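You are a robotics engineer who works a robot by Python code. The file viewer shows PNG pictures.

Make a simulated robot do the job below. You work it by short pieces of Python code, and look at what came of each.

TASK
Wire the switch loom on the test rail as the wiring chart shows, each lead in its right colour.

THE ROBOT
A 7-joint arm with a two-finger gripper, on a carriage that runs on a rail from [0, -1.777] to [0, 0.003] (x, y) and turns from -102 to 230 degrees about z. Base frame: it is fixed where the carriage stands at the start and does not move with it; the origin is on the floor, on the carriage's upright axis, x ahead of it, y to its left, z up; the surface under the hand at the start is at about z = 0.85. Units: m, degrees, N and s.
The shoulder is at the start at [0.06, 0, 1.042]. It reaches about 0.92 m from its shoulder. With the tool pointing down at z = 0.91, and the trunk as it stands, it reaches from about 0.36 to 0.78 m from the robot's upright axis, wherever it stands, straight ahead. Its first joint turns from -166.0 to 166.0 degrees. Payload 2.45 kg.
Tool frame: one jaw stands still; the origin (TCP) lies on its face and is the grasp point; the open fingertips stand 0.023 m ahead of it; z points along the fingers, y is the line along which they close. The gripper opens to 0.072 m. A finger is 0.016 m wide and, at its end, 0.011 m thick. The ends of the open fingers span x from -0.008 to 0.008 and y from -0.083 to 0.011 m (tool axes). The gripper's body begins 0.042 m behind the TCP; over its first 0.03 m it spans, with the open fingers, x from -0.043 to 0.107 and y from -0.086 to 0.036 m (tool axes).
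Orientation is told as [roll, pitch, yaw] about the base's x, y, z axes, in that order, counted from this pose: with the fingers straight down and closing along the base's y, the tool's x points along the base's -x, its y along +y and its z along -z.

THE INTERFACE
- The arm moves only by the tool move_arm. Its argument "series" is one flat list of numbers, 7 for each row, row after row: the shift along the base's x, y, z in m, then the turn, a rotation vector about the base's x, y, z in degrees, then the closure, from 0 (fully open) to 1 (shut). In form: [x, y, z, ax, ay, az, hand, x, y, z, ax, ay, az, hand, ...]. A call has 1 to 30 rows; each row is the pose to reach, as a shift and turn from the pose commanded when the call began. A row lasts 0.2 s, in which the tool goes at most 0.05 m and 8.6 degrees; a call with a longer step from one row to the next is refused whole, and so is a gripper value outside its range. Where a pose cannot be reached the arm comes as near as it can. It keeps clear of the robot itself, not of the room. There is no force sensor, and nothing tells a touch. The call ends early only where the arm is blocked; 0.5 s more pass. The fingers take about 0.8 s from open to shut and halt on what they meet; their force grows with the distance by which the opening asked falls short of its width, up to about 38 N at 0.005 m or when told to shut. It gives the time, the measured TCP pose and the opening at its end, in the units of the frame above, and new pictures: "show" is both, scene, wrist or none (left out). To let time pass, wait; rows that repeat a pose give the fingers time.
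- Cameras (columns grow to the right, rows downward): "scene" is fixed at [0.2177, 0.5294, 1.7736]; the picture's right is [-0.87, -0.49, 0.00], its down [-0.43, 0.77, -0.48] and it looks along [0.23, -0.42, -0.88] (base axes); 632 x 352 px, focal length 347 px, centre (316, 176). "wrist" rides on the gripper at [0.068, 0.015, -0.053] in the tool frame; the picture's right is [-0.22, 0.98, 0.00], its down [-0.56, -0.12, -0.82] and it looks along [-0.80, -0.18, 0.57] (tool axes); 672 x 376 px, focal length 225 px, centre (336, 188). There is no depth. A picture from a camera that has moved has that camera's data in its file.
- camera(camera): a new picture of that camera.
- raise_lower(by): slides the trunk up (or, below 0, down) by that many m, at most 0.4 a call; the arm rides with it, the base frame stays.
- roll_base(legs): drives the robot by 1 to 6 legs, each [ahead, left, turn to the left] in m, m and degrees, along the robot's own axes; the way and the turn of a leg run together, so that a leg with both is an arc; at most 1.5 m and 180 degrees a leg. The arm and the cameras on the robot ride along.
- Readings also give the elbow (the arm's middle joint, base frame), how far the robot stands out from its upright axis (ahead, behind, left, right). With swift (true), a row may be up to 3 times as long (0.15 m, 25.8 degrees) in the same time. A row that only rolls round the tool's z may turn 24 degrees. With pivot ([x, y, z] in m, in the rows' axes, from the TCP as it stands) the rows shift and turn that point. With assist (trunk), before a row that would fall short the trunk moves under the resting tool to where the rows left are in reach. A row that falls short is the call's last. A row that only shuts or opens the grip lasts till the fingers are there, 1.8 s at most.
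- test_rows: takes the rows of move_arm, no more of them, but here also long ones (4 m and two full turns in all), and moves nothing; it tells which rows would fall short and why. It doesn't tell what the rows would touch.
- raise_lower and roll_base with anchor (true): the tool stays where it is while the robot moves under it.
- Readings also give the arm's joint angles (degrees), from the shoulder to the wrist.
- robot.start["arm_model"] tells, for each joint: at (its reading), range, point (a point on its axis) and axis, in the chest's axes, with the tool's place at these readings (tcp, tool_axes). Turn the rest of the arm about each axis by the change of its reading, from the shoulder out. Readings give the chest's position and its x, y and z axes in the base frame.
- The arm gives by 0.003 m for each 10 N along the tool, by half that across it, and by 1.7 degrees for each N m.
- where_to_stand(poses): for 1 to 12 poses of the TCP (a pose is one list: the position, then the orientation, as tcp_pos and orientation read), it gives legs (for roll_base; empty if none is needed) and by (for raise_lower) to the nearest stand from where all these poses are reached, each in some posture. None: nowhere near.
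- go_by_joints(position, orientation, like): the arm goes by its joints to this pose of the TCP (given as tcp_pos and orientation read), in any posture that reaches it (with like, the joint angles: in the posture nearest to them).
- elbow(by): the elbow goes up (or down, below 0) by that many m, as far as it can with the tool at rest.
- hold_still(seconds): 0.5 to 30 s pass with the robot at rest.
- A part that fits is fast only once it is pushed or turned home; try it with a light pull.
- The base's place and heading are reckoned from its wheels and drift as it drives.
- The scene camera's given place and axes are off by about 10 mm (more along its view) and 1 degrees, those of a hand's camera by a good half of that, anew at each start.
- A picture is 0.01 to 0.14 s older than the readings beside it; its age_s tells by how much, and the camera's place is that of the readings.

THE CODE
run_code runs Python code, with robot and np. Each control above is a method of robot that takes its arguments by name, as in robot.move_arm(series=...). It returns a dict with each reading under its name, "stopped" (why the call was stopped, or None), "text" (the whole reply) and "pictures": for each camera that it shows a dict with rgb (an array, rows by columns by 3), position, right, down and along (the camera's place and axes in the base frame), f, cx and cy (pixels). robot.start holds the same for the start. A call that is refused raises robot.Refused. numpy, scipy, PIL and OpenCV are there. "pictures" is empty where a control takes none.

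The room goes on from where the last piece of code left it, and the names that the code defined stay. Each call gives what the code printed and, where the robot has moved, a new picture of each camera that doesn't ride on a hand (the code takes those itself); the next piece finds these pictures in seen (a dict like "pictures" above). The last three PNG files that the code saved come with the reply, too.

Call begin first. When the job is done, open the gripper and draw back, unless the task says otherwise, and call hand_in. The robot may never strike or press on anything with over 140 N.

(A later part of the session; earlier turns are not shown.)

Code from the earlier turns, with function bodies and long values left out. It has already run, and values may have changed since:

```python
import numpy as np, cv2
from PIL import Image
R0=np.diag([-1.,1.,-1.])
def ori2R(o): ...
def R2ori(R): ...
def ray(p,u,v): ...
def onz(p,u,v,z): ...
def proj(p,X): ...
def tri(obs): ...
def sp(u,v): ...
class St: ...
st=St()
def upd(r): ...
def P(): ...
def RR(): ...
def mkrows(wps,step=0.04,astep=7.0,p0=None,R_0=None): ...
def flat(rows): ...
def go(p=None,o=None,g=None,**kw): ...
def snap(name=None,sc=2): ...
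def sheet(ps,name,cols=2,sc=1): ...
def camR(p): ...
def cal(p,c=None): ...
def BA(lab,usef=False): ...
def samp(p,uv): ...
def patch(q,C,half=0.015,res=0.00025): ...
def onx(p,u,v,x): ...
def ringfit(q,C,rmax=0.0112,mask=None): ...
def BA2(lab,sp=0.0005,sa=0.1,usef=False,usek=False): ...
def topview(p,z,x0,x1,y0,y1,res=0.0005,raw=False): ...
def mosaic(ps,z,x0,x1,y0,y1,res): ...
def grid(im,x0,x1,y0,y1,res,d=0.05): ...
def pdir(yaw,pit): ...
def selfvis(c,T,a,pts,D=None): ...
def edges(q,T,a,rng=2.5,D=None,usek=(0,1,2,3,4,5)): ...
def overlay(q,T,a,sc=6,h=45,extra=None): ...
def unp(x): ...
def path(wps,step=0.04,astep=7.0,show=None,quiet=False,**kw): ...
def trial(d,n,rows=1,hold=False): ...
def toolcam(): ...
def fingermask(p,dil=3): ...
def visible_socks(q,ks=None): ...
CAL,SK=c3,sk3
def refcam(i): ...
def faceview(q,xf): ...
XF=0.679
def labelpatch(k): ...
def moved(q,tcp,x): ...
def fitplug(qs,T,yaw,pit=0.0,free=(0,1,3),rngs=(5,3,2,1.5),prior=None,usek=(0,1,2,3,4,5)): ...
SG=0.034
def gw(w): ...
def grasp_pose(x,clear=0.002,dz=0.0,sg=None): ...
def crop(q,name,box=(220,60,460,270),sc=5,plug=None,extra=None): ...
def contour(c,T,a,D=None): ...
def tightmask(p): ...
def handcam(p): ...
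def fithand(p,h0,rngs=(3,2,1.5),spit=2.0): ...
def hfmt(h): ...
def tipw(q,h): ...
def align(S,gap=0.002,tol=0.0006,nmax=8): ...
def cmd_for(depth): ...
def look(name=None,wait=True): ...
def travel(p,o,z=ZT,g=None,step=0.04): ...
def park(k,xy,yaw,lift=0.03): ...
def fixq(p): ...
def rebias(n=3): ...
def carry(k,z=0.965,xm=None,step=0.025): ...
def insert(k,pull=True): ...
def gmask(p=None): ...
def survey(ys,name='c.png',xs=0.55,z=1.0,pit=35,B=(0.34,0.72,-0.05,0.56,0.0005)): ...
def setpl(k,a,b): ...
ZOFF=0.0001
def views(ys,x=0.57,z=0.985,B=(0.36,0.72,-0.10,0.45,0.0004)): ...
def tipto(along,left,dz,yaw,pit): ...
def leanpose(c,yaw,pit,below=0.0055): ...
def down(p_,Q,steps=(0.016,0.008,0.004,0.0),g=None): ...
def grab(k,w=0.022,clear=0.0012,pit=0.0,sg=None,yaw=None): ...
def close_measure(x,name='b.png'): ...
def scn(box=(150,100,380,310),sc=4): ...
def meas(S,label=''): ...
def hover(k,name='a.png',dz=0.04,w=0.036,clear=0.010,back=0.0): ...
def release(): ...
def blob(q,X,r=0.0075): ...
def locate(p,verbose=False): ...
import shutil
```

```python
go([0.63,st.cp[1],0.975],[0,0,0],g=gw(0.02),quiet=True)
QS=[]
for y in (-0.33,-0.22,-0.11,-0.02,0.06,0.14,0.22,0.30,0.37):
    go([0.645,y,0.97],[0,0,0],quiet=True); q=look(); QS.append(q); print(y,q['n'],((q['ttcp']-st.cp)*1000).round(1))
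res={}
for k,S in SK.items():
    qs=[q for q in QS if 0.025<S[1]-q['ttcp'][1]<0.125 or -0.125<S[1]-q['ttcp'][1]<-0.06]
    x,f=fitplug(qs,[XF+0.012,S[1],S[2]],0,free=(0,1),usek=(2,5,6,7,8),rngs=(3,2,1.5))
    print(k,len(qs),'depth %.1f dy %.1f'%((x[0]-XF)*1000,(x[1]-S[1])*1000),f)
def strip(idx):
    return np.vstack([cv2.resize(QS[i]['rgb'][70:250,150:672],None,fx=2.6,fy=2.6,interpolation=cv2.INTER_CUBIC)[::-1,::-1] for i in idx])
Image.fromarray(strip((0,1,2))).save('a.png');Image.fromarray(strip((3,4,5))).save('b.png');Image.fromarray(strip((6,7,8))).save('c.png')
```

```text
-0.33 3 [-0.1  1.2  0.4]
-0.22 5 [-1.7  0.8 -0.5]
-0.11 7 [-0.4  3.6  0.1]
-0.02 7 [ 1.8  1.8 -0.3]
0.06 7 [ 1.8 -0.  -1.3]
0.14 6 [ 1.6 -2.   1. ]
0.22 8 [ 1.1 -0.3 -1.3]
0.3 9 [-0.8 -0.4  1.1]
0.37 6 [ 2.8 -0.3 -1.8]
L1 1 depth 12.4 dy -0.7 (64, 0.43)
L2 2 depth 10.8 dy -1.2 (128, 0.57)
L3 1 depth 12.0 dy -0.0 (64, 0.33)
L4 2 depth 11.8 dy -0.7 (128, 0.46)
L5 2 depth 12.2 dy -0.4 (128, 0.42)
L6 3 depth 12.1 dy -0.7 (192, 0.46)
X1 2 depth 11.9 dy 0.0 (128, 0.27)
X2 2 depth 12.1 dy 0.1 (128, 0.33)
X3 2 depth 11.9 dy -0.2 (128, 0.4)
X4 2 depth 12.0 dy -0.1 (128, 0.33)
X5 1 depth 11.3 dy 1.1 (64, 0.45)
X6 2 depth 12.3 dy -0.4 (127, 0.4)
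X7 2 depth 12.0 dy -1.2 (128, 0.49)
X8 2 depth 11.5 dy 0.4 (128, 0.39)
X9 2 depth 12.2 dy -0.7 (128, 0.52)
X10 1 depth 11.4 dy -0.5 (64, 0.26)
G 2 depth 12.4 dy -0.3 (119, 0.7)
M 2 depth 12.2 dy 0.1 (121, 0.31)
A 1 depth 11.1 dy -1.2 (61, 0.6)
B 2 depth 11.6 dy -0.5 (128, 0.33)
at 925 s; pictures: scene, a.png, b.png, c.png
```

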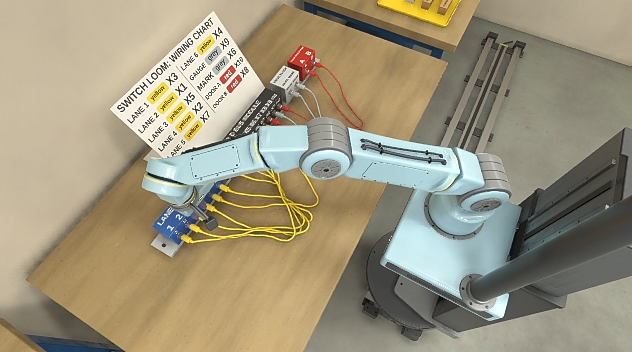

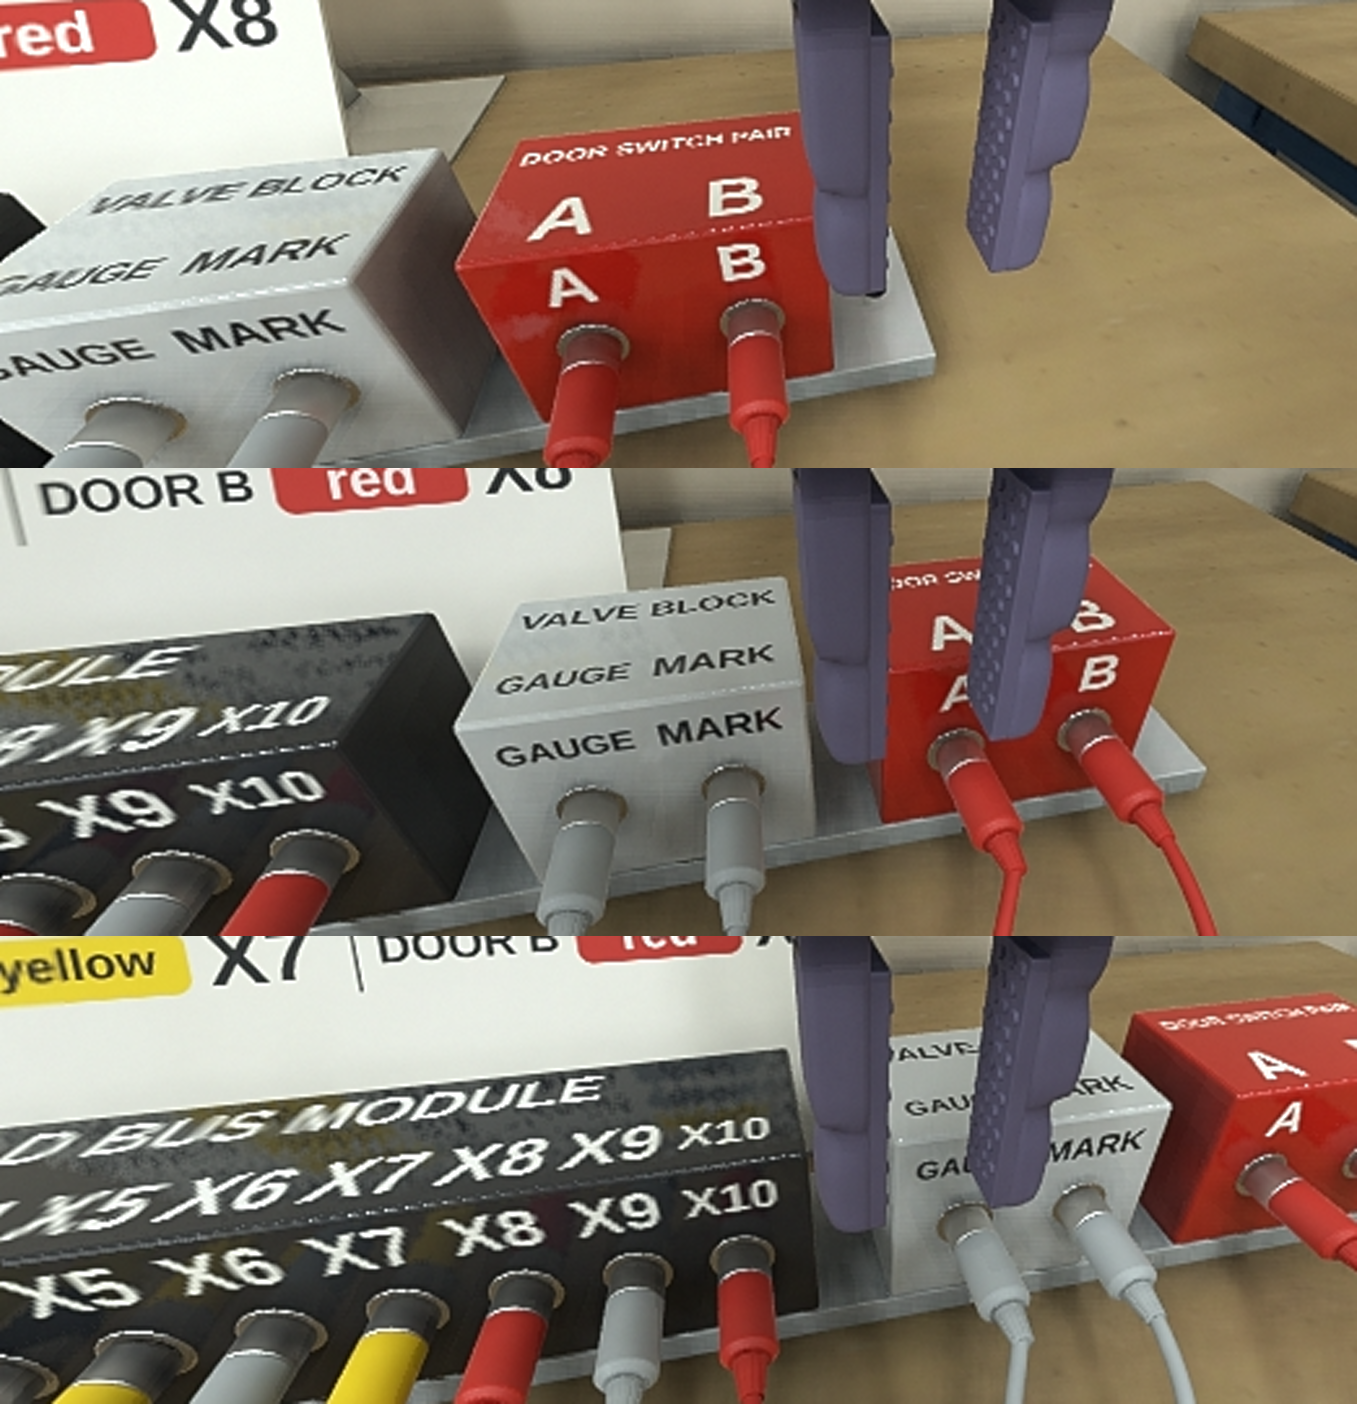

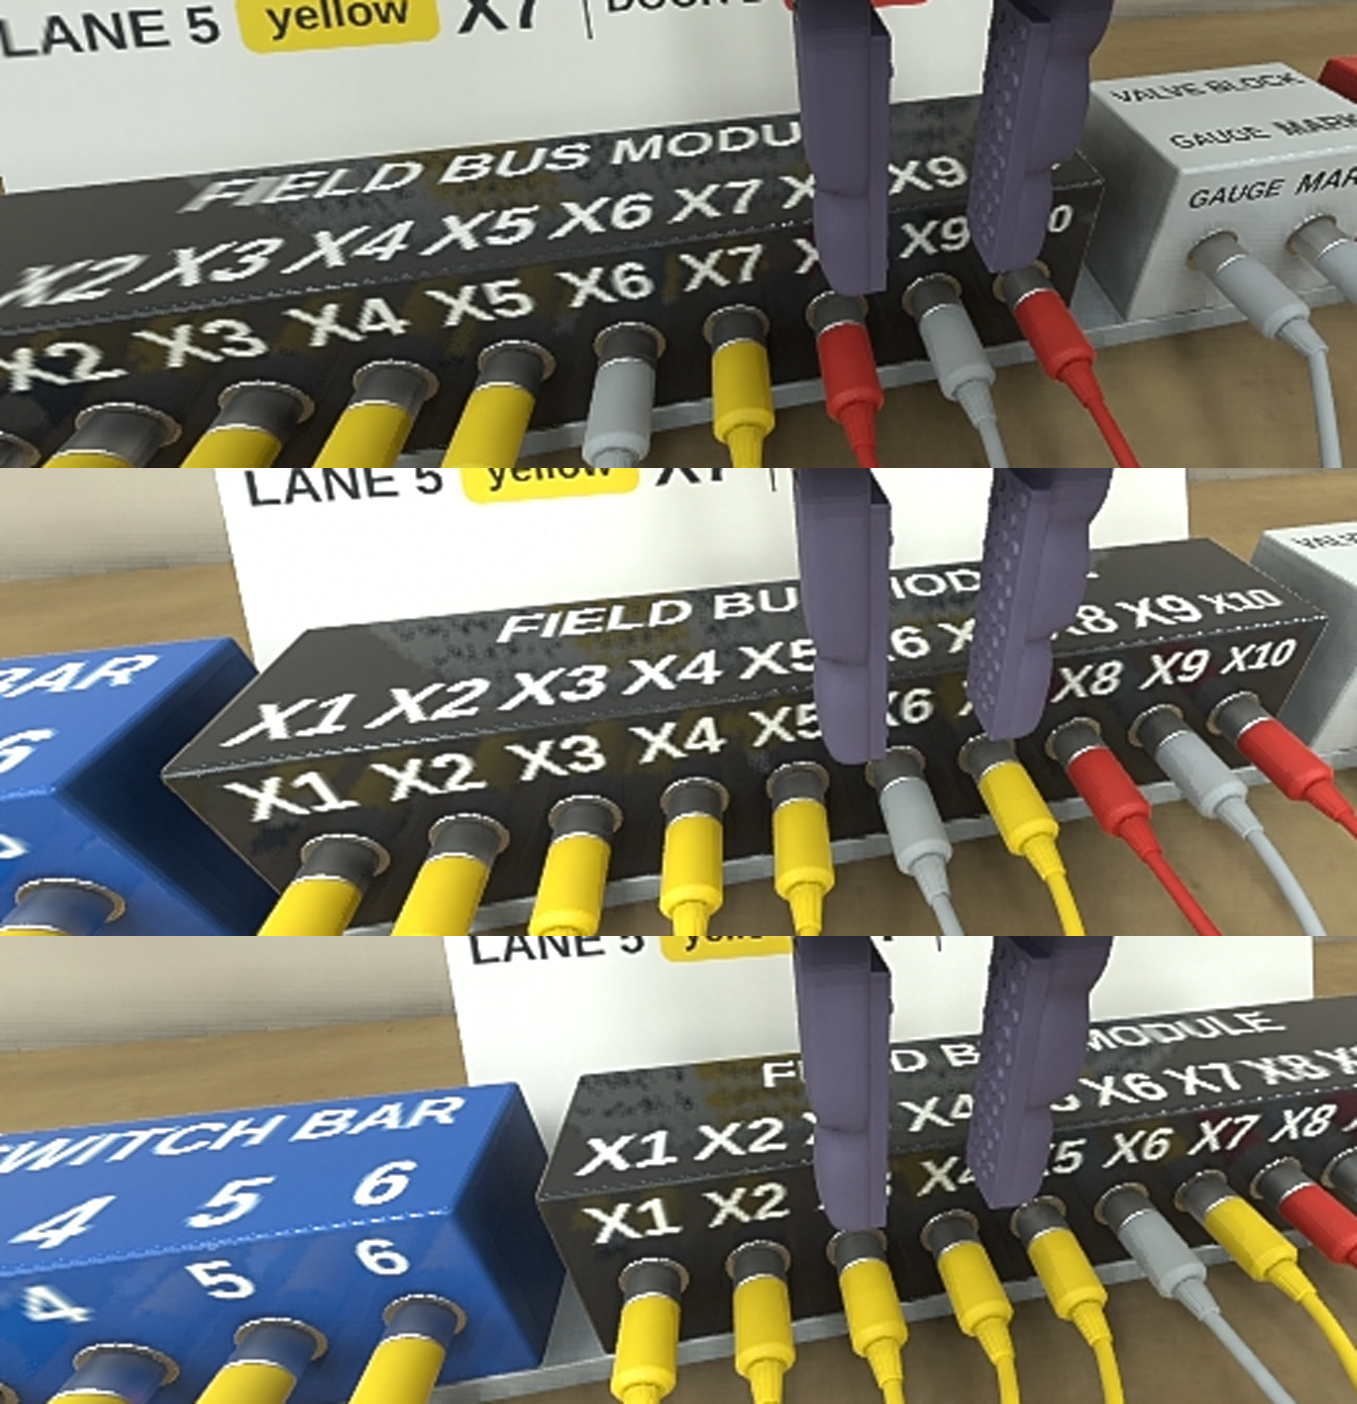

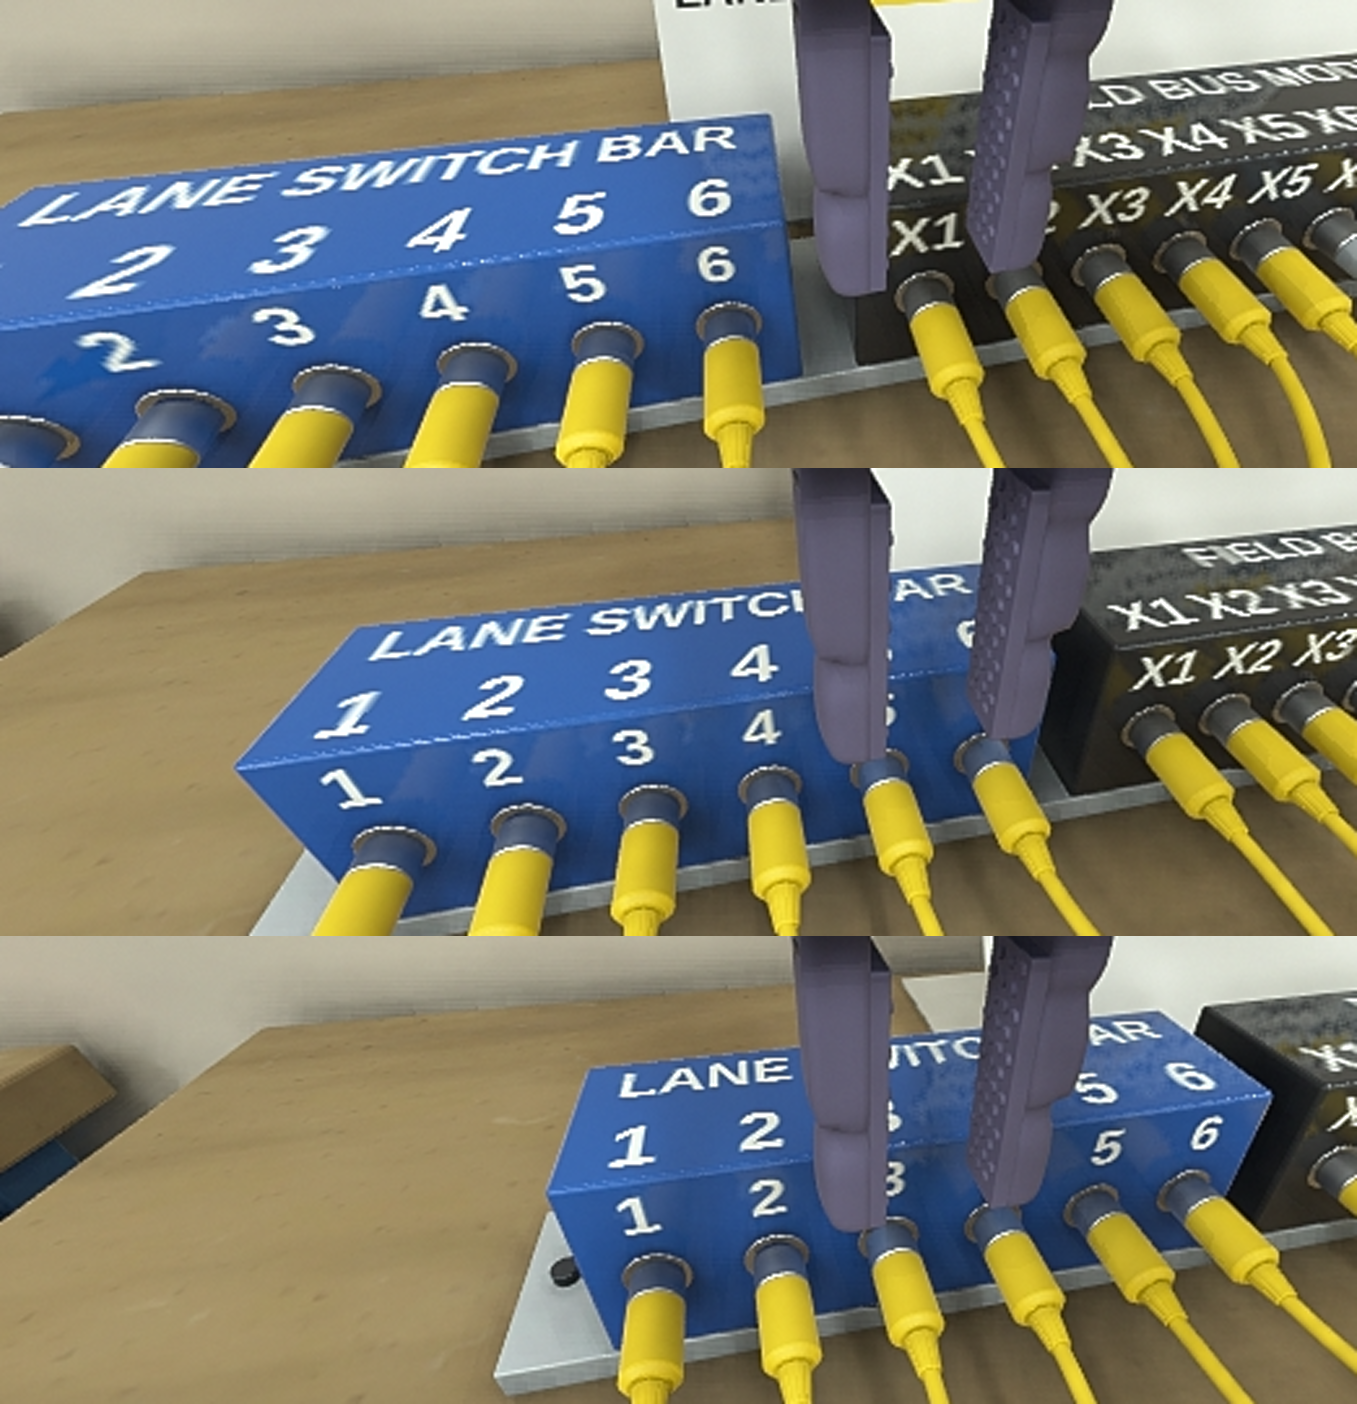

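```python
CQ=[]
for y in (0.355,0.37,0.385):
    go([0.655,y,0.955],[0,0,0],g=gw(0.006),quiet=True); q=look(); CQ.append(q); print(q['n'])
go([0.64,0.47,0.96],[0,0,0],quiet=True); q=look(); CQ.append(q); print(q['n'])
def zoom(q,S,r=34,sc=8):
    u=proj(q,np.array([S+[-0.014,0,0]]))[0]; x0=int(u[0]-r); y0=int(u[1]-r)
    im=cv2.resize(q['rgb'][max(y0,0):y0+2*r,x0:x0+2*r],(2*r*sc,2*r*sc),interpolation=cv2.INTER_CUBIC)
    return im[::-1,::-1]
Image.fromarray(cv2.resize(CQ[0]['rgb'][70:230,300:600],None,fx=5,fy=5,interpolation=cv2.INTER_CUBIC)[::-1,::-1]).save('a.png')
Image.fromarray(cv2.resize(CQ[3]['rgb'][90:230,120:360],None,fx=6,fy=6,interpolation=cv2.INTER_CUBIC)[::-1,::-1]).save('b.png')
for k in ('L1','L2','L3'):
    S=SK[k]; qs=[q for q in QS+CQ if q['n']>=3 and (0.022<S[1]-q['ttcp'][1]<0.125 or -0.125<S[1]-q['ttcp'][1]<-0.05)]
    x,f=fitplug(qs,[XF+0.012,S[1],S[2]],0,free=(0,1,2,3,4),usek=(2,5,6,7,8),rngs=(3,2,1.5))
    print(k,len(qs),((x[:3]-[XF,S[1],S[2]])*1000).round(1),np.degrees(x[3:]).round(1),f)
```

```text
6
6
4
STOPPED/SHORT None t: 930.0
tcp_pos: [0.6462, 0.4339, 0.9553]
orientation: [0.0, 0.0, 0.2]
grip_width: 0.0074
joint angles: [-36.4, 77.5, 0.7, 12.6, -35.9, 109.5, 1.1]
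elbow: [0.385, 0.2411, 1.1015]
out of reach, approached as far as the arm can: row 2 (row 2: the arm is stretched; short by 0.009 m and 0.0 degrees)
joints allow a turn about the tool's z of: [170.0, -170.0]
trunk travel left (down, up): [-0.529, 0.061]
robot x, y, heading: [-0.002, -0.0022, -0.1]
stands out: [0.701, 0.228, 0.492, 1.987]
chest position: [-0.0008, -0.001, 1.0491]
chest axes: [[1.0, 0.0, 0.0], [0.0, 1.0, 0.0], [0.0, 0.0, 1.0]]
Traceback (most recent call last):
  File "code108", line 4, in <module>
    go([0.64,0.47,0.96],[0,0,0],quiet=True); q=look(); CQ.append(q); print(q['n'])
    ~~^^^^^^^^^^^^^^^^^^^^^^^^^^^^^^^^^^^^^
  File "code3", line 44, in go
    return path([(p,Q,st.g if g is None else g)],**kw)
  File "code12", line 14, in path
    print('STOPPED/SHORT',r['stopped'],r['text']); st.cp=P(); st.cR=RR(); raise RuntimeError('move failed')
                                                                          ^^^^^^^^^^^^^^^^^^^^^^^^^^^^^^^^^
RuntimeError: move failed
at 930 s; pictures: scene
```

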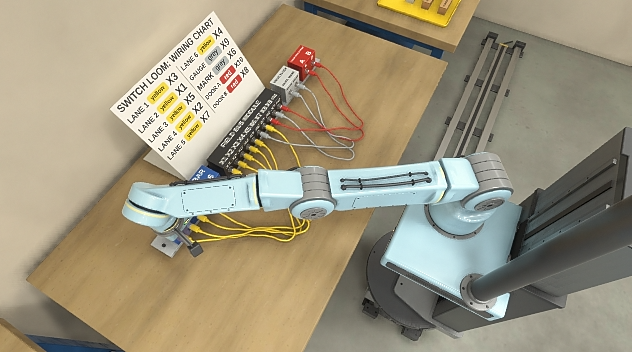

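```python
go([0.63,0.39,0.96],[0,0,0],quiet=True)
Image.fromarray(cv2.resize(CQ[0]['rgb'][70:230,300:600],None,fx=5,fy=5,interpolation=cv2.INTER_CUBIC)[::-1,::-1]).save('a.png')
Image.fromarray(cv2.resize(CQ[1]['rgb'][70:230,250:550],None,fx=5,fy=5,interpolation=cv2.INTER_CUBIC)[::-1,::-1]).save('b.png')
for k in ('L1','L2','L3'):
    S=SK[k]; qs=[q for q in QS+CQ if q['n']>=3 and (0.022<S[1]-q['ttcp'][1]<0.125 or -0.125<S[1]-q['ttcp'][1]<-0.05)]
    x,f=fitplug(qs,[XF+0.012,S[1],S[2]],0,free=(0,1,2,3,4),usek=(2,5,6,7,8),rngs=(3,2,1.5))
    print(k,len(qs),((x[:3]-[XF,S[1],S[2]])*1000).round(1),np.degrees(x[3:]).round(1),f)
```

```text
L1 4 [10.9 -0.3  2.3] [1.4 0.5] (256, 0.18)
L2 4 [10.9  0.   1.7] [1.7 4. ] (256, 0.19)
L3 1 [10.3 -0.6  3.4] [0.1 1.6] (64, 0.15)
at 931 s; pictures: scene, a.png, b.png
```

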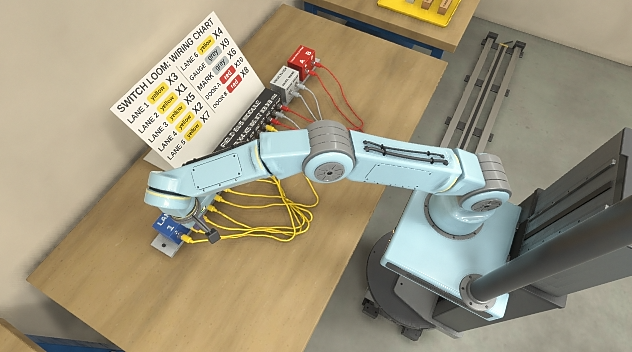

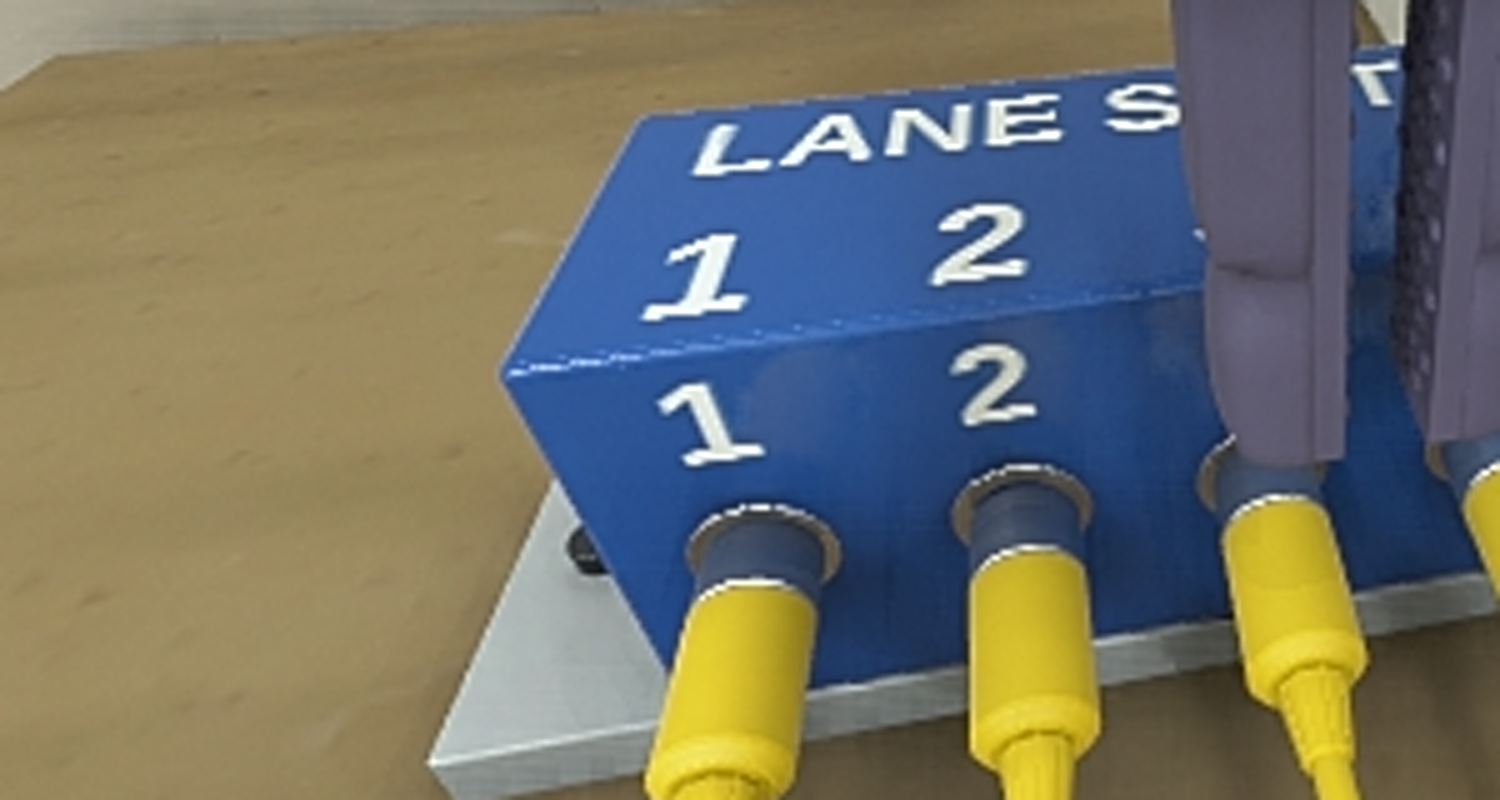

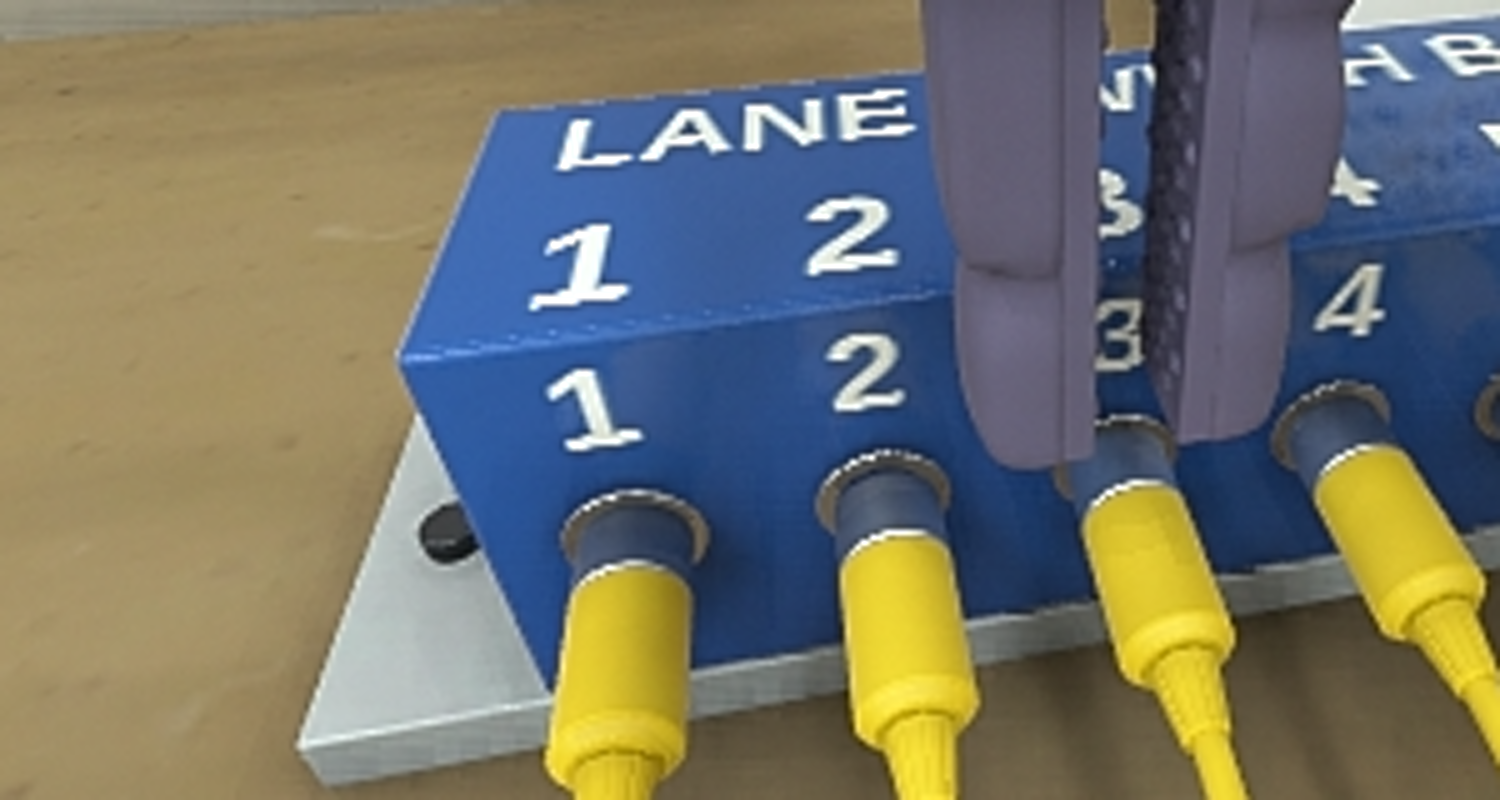

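```python
for k,S in SK.items():
    qs=[q for q in QS+CQ if q['n']>=3 and (0.022<S[1]-q['ttcp'][1]<0.10 or -0.125<S[1]-q['ttcp'][1]<-0.055)]
    x,f=fitplug(qs,[XF+0.012,S[1],S[2]+0.0008],0,free=(0,1,3,4),usek=(2,5,6,7,8),rngs=(3,2,1.5))
    print(k,len(qs),((x[:3]-[XF,S[1],S[2]])*1000).round(1),np.degrees(x[3:]).round(1),f)
print(ZOFF,SG)
```

```text
L1 4 [11.3  0.1  0.8] [ 1.7 -0.9] (256, 0.25)
L2 4 [11.   0.1  0.8] [1.8 2.8] (256, 0.25)
L3 1 [11.7  0.   0.8] [0.2 0.7] (64, 0.27)
L4 2 [11.6  0.3  0.8] [1.3 1.2] (128, 0.25)
L5 5 [11.8  0.4  0.8] [1.1 0.4] (320, 0.27)
L6 4 [11.7  0.3  0.8] [1.5 0.6] (256, 0.29)
X1 2 [12.   0.1  0.8] [0.1 1.5] (128, 0.22)
X2 1 [11.6  0.2  0.8] [0.3 0.6] (64, 0.27)
X3 2 [12.  -0.1  0.8] [0.2 1.6] (128, 0.27)
X4 2 [11.9  0.2  0.8] [0.3 1. ] (128, 0.26)
X5 2 [11.5 -0.2  0.8] [-2.5  1.9] (128, 0.24)
X6 2 [12.   0.1  0.8] [0.7 0.6] (128, 0.28)
X7 2 [11.8  0.3  0.8] [2.1 0.7] (128, 0.3)
X8 2 [11.3 -0.1  0.8] [-0.4  0.3] (128, 0.21)
X9 2 [11.8  0.2  0.8] [ 1.3 -0.1] (128, 0.3)
X10 1 [12.5 -0.1  0.8] [0.4 2.3] (64, 0.42)
G 2 [11.8  0.2  0.8] [ 1.1 -0.8] (121, 0.28)
M 2 [12.2 -0.   0.8] [-0.1  1.4] (121, 0.3)
A 1 [11.7  0.6  0.8] [2.2 2.1] (62, 0.24)
B 2 [11.3  0.2  0.8] [0.7 0.3] (128, 0.35)
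0.0001 0.034
at 931 s; pictures: none, as the robot has not moved
```

```python
S=SK['L2']
tg=np.array([XF+0.0115-0.034,S[1]+0.0075+0.0002,S[2]+0.0175])
go([tg[0]-0.004,tg[1],0.955],[0,0,0],g=gw(0.0195),quiet=True)
go(tg+[0,0,0.022],quiet=True,step=0.008); q=look(); d=q['ttcp']-st.cp; print(d*1000,q['n'])
tg2=tg-d*0.8
down(tg2,R0,steps=(0.012,0.005,0.0))
q=look(); print((q['ttcp']-tg)*1000,q['n']); crop(q,'a.png',box=(200,20,480,260),sc=4)
```

```text
[-0.3571 -1.9396  1.9937] 4
[0.881  0.4769 0.8827] 3
at 937 s; pictures: scene, a.png
```

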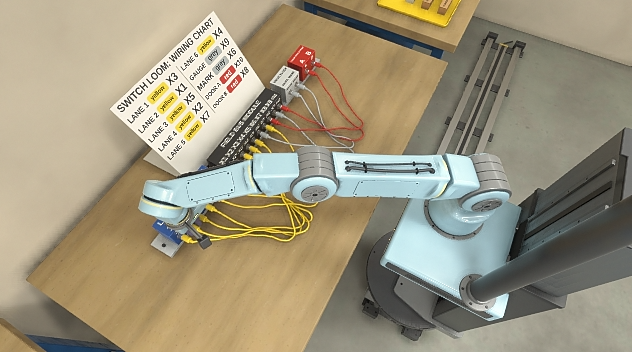

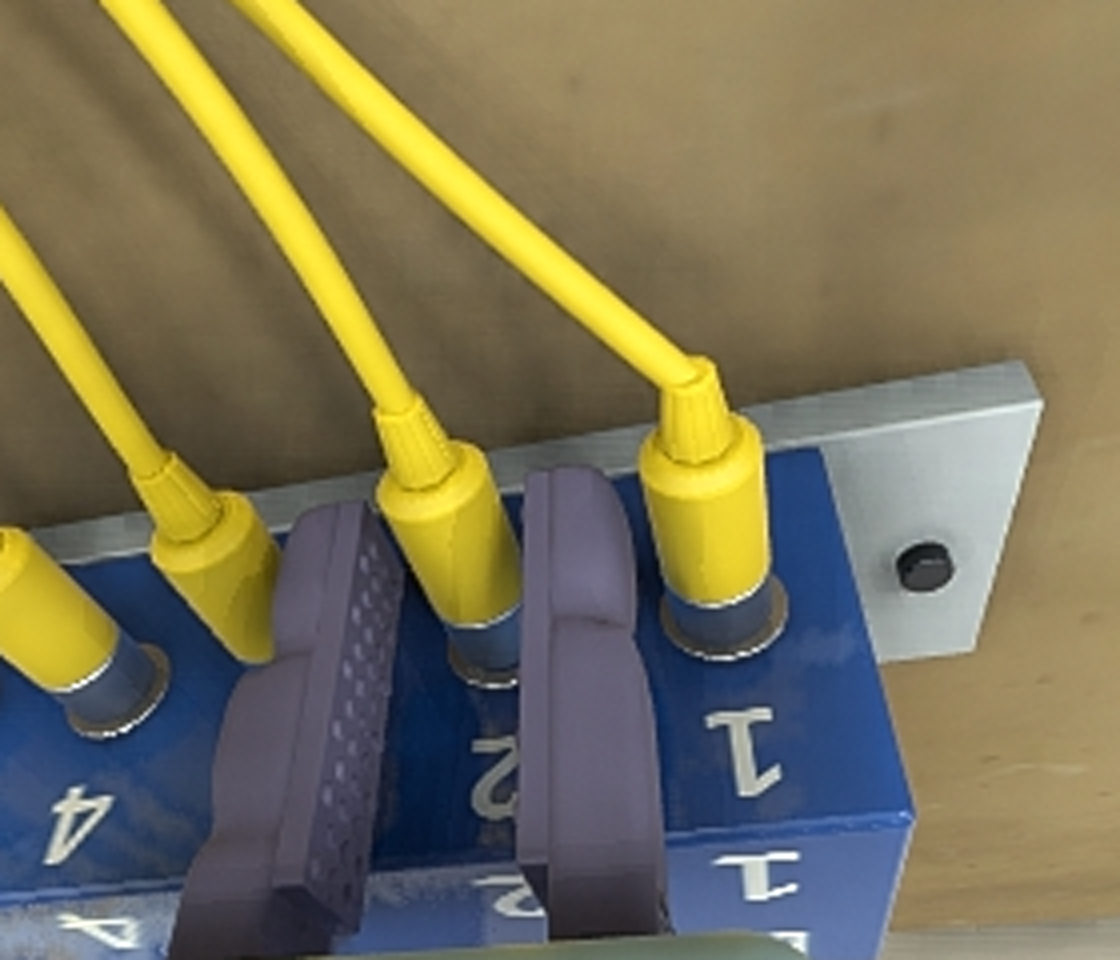

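```python
go(st.cp+[-0.0009,-0.0028,-0.001],quiet=True,step=0.003)
go(g=1.0,quiet=True)
q=look(); Hh=q['tR']@R0
T=np.array([XF+0.0112,S[1],S[2]+ZOFF]); h0=np.r_[Hh.T@(T-q['ttcp']),0,0.02]; print(hfmt(h0),st.r['grip_width'])
h,f,qh=fithand(q,h0); print(hfmt(h),f)
g_=h[:3]-pdir(h[3],h[4])*SG; st.h=np.r_[g_+[SG,0,0],0,0]
e=meas(S,'grip'); c0=st.cp.copy(); ims=[crop(st.q,None,box=(260,90,400,210),sc=5)]
go(c0+[-0.003,0,0],quiet=True,step=0.002); e=meas(S,'pull'); ims.append(crop(st.q,None,box=(260,90,400,210),sc=5))
go(c0+[0.007,0,0],quiet=True,step=0.002); e=meas(S,'push'); ims.append(crop(st.q,None,box=(260,90,400,210),sc=5))
go(c0+[-0.003,0,0],quiet=True,step=0.003); e=meas(S,'pull'); ims.append(crop(st.q,None,box=(260,90,400,210),sc=5))
go(c0+[0.002,0,0],quiet=True,step=0.003); e=meas(S,'rest')
Image.fromarray(np.vstack([np.hstack(ims[:2]),np.hstack(ims[2:])])).save('a.png')
```

```text
tip [ 33.4  -4.8 -17.6] mm yaw 0.0 pit 1.1 0.013
tip [ 32.   -3.9 -14.9] mm yaw 1.6 pit 4.3 (53, 0.14)
  grip tip [ 9.8 -0.6  0.3] lag [ 0.9 -1.4  2.8] pitch -0.1 slip -0.1 [1.5 3.8] (53, 0.16) n 4 w 0.013
  pull tip [ 9.6 -0.4  0.2] lag [ 3.6 -1.4  2.5] pitch -0.5 slip -0.2 [1.  3.3] (53, 0.15) n 4 w 0.0137
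  push tip [10.5 -0.2  0.1] lag [-5.2 -1.1  3.2] pitch 0.7 slip -0.1 [0.8 3.9] (53, 0.16) n 3 w 0.0137
  pull tip [ 9.5 -0.3  0.2] lag [ 3.6 -1.4  2.4] pitch -0.7 slip -0.3 [0.5 2.9] (53, 0.16) n 3 w 0.0129
  rest tip [ 9.4 -0.3  0.1] lag [-1.3 -1.1  2.7] pitch 0.0 slip -0.3 [0.6 2.9] (53, 0.15) n 5 w 0.0137
at 945 s; pictures: scene, a.png
```

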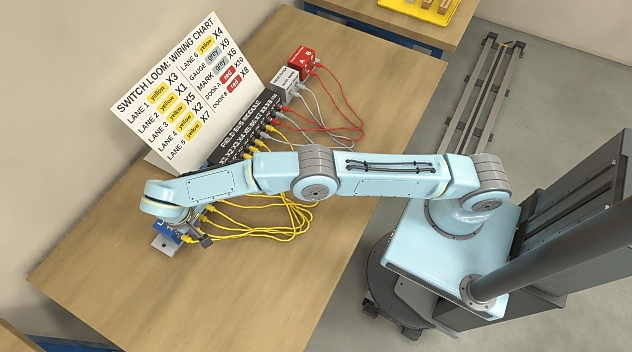

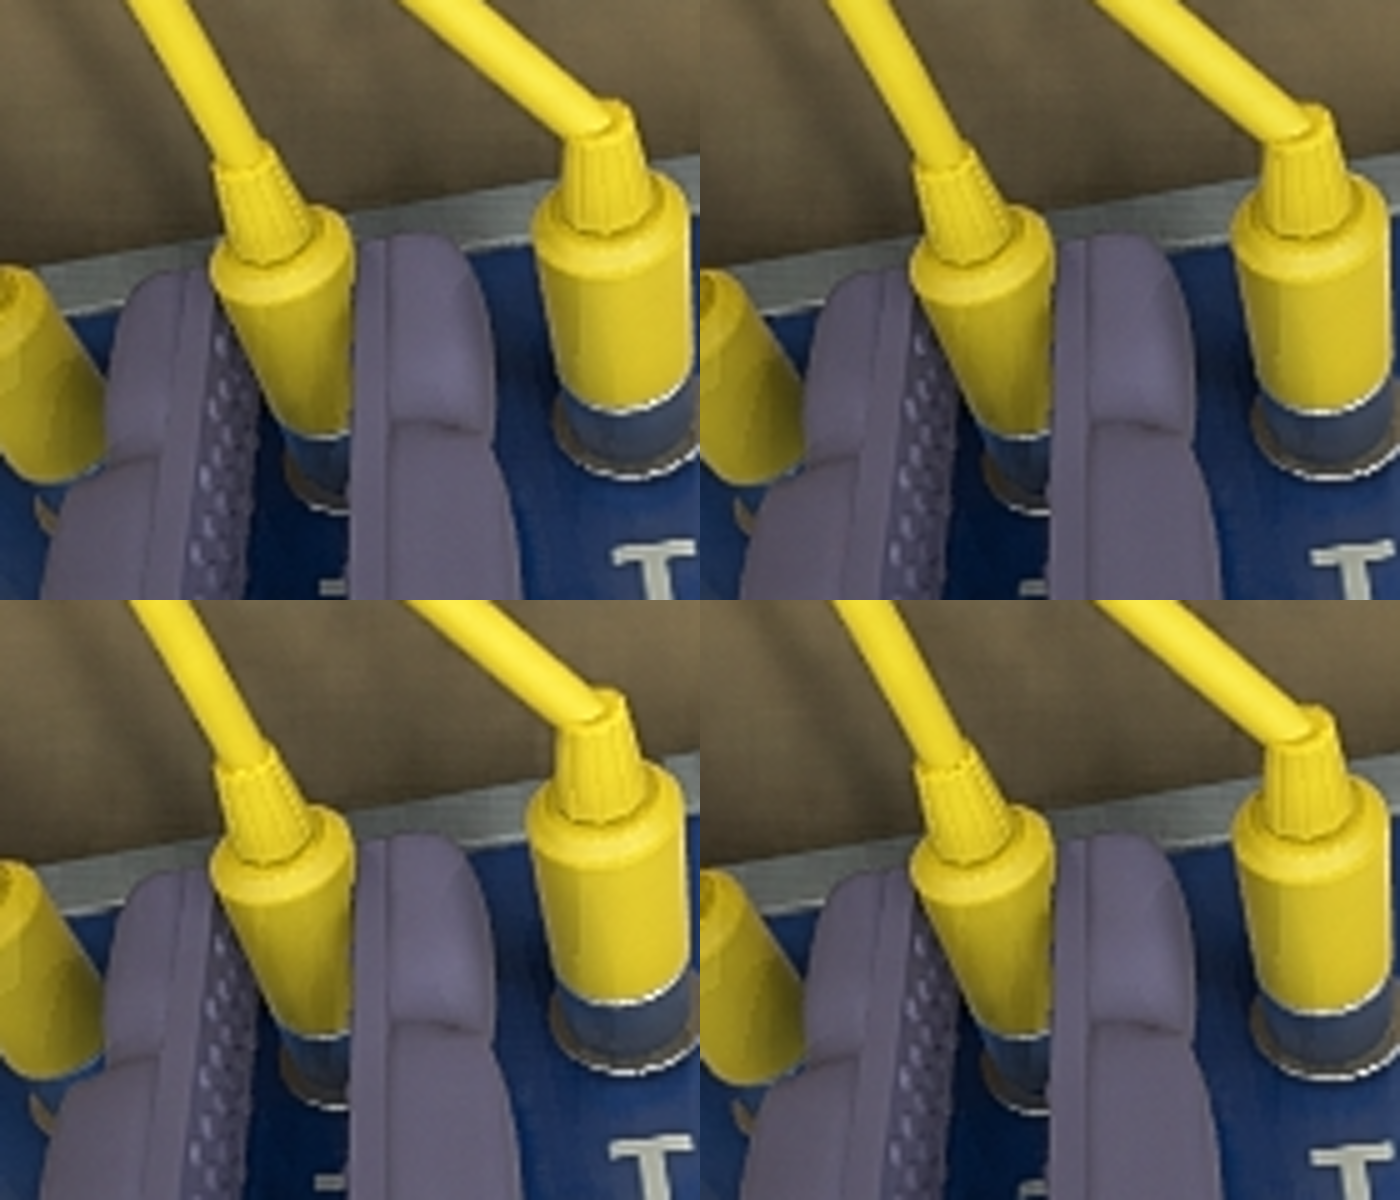

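```python
go(c0+[0.0005,0,0],quiet=True); release()
go([0.58,0.33,0.99],[0,0,0],quiet=True)
VQ=[]
for p_,o_ in (([0.52,0.27,1.04],[0,35,0]),([0.52,0.12,1.04],[0,35,0]),([0.52,-0.20,1.04],[0,35,0])):
    go(p_,o_,g=gw(0.004),quiet=True); q=look(); VQ.append(q)
for q,nm in zip(VQ,('a.png','b.png','c.png')):
    Image.fromarray(cv2.resize(q['rgb'][:290],None,fx=2.4,fy=2.4,interpolation=cv2.INTER_CUBIC)[::-1,::-1]).save(nm)
```

```text
at 956 s; pictures: scene, a.png, b.png, c.png
```

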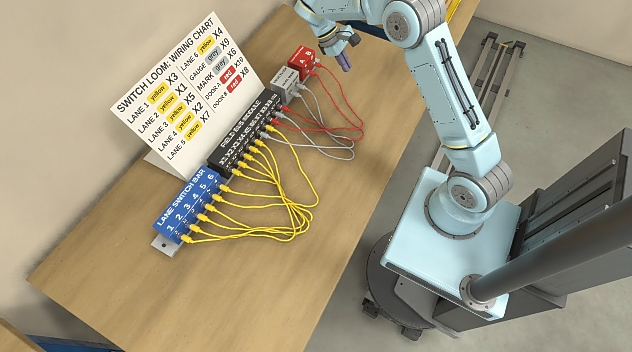

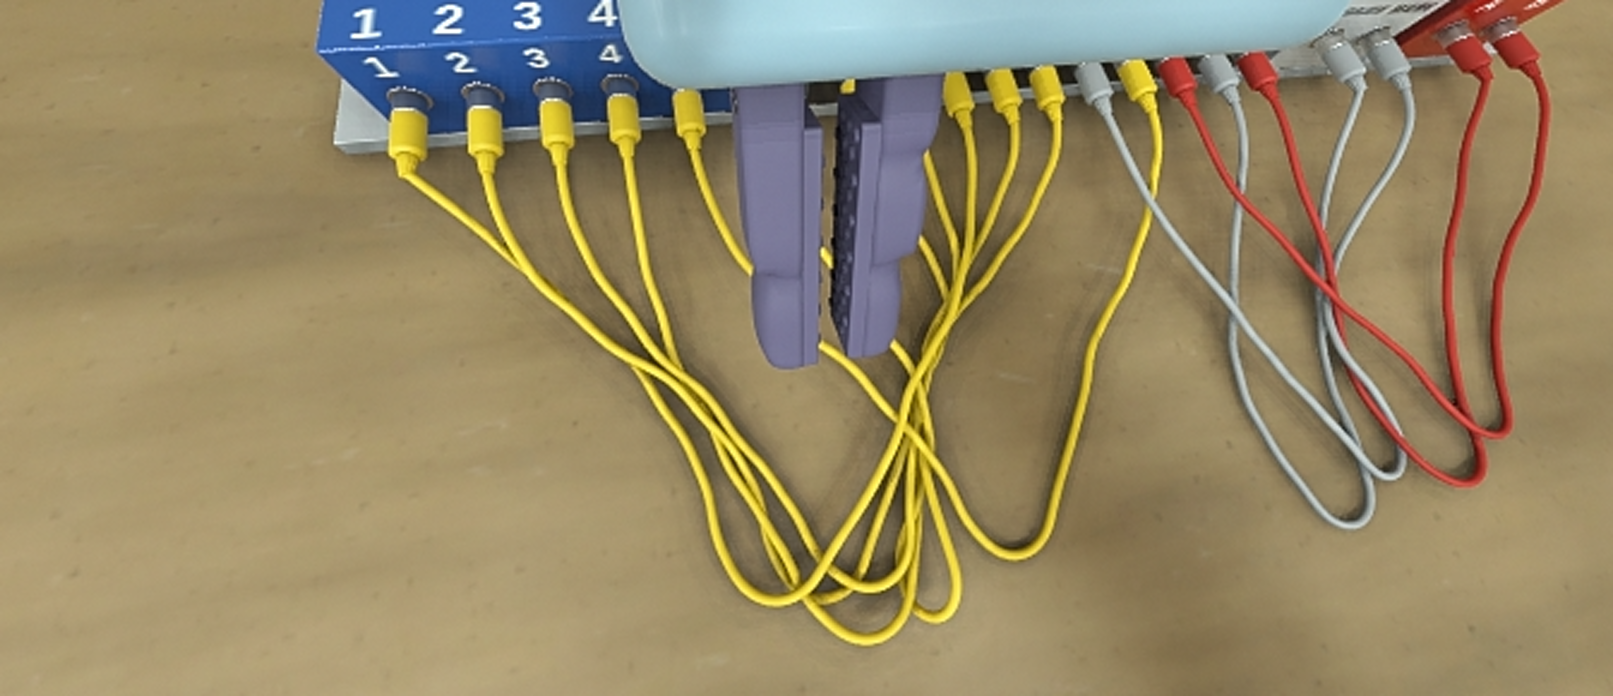

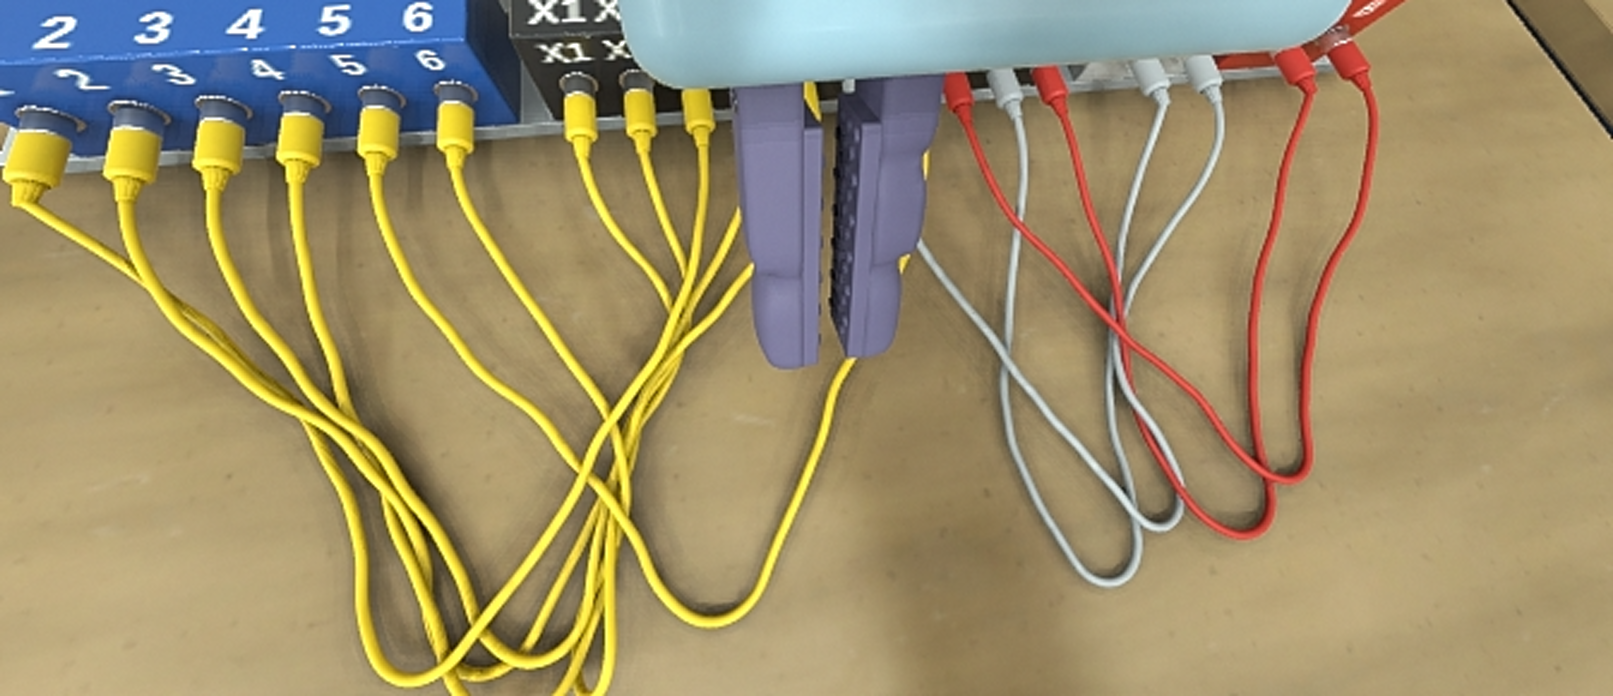

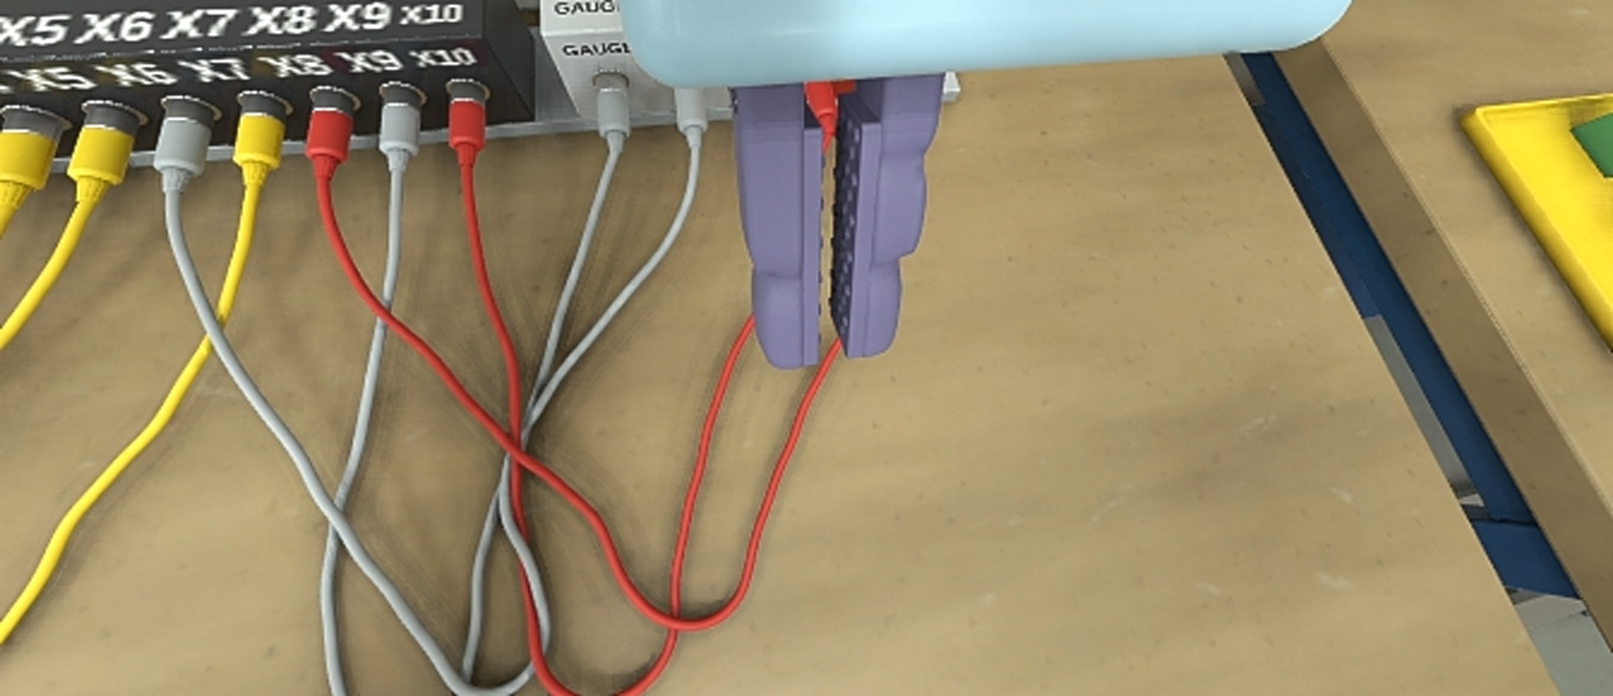

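```python
go([0.50,0.03,1.03],[0,-15,0],quiet=True); q=look()
Image.fromarray(cv2.resize(q['rgb'],None,fx=2.2,fy=2.2,interpolation=cv2.INTER_CUBIC)[::-1,::-1]).save('a.png')
for p_,o_,nm in (([0.50,0.06,0.985],[0,35,0],'b.png'),([0.50,0.25,0.985],[0,35,0],'c.png')):
    go(p_,o_,quiet=True); q=look()
    Image.fromarray(cv2.resize(q['rgb'][:290],None,fx=2.6,fy=2.6,interpolation=cv2.INTER_CUBIC)[::-1,::-1]).save(nm)
```

```text
at 963 s; pictures: scene, a.png, b.png, c.png
```

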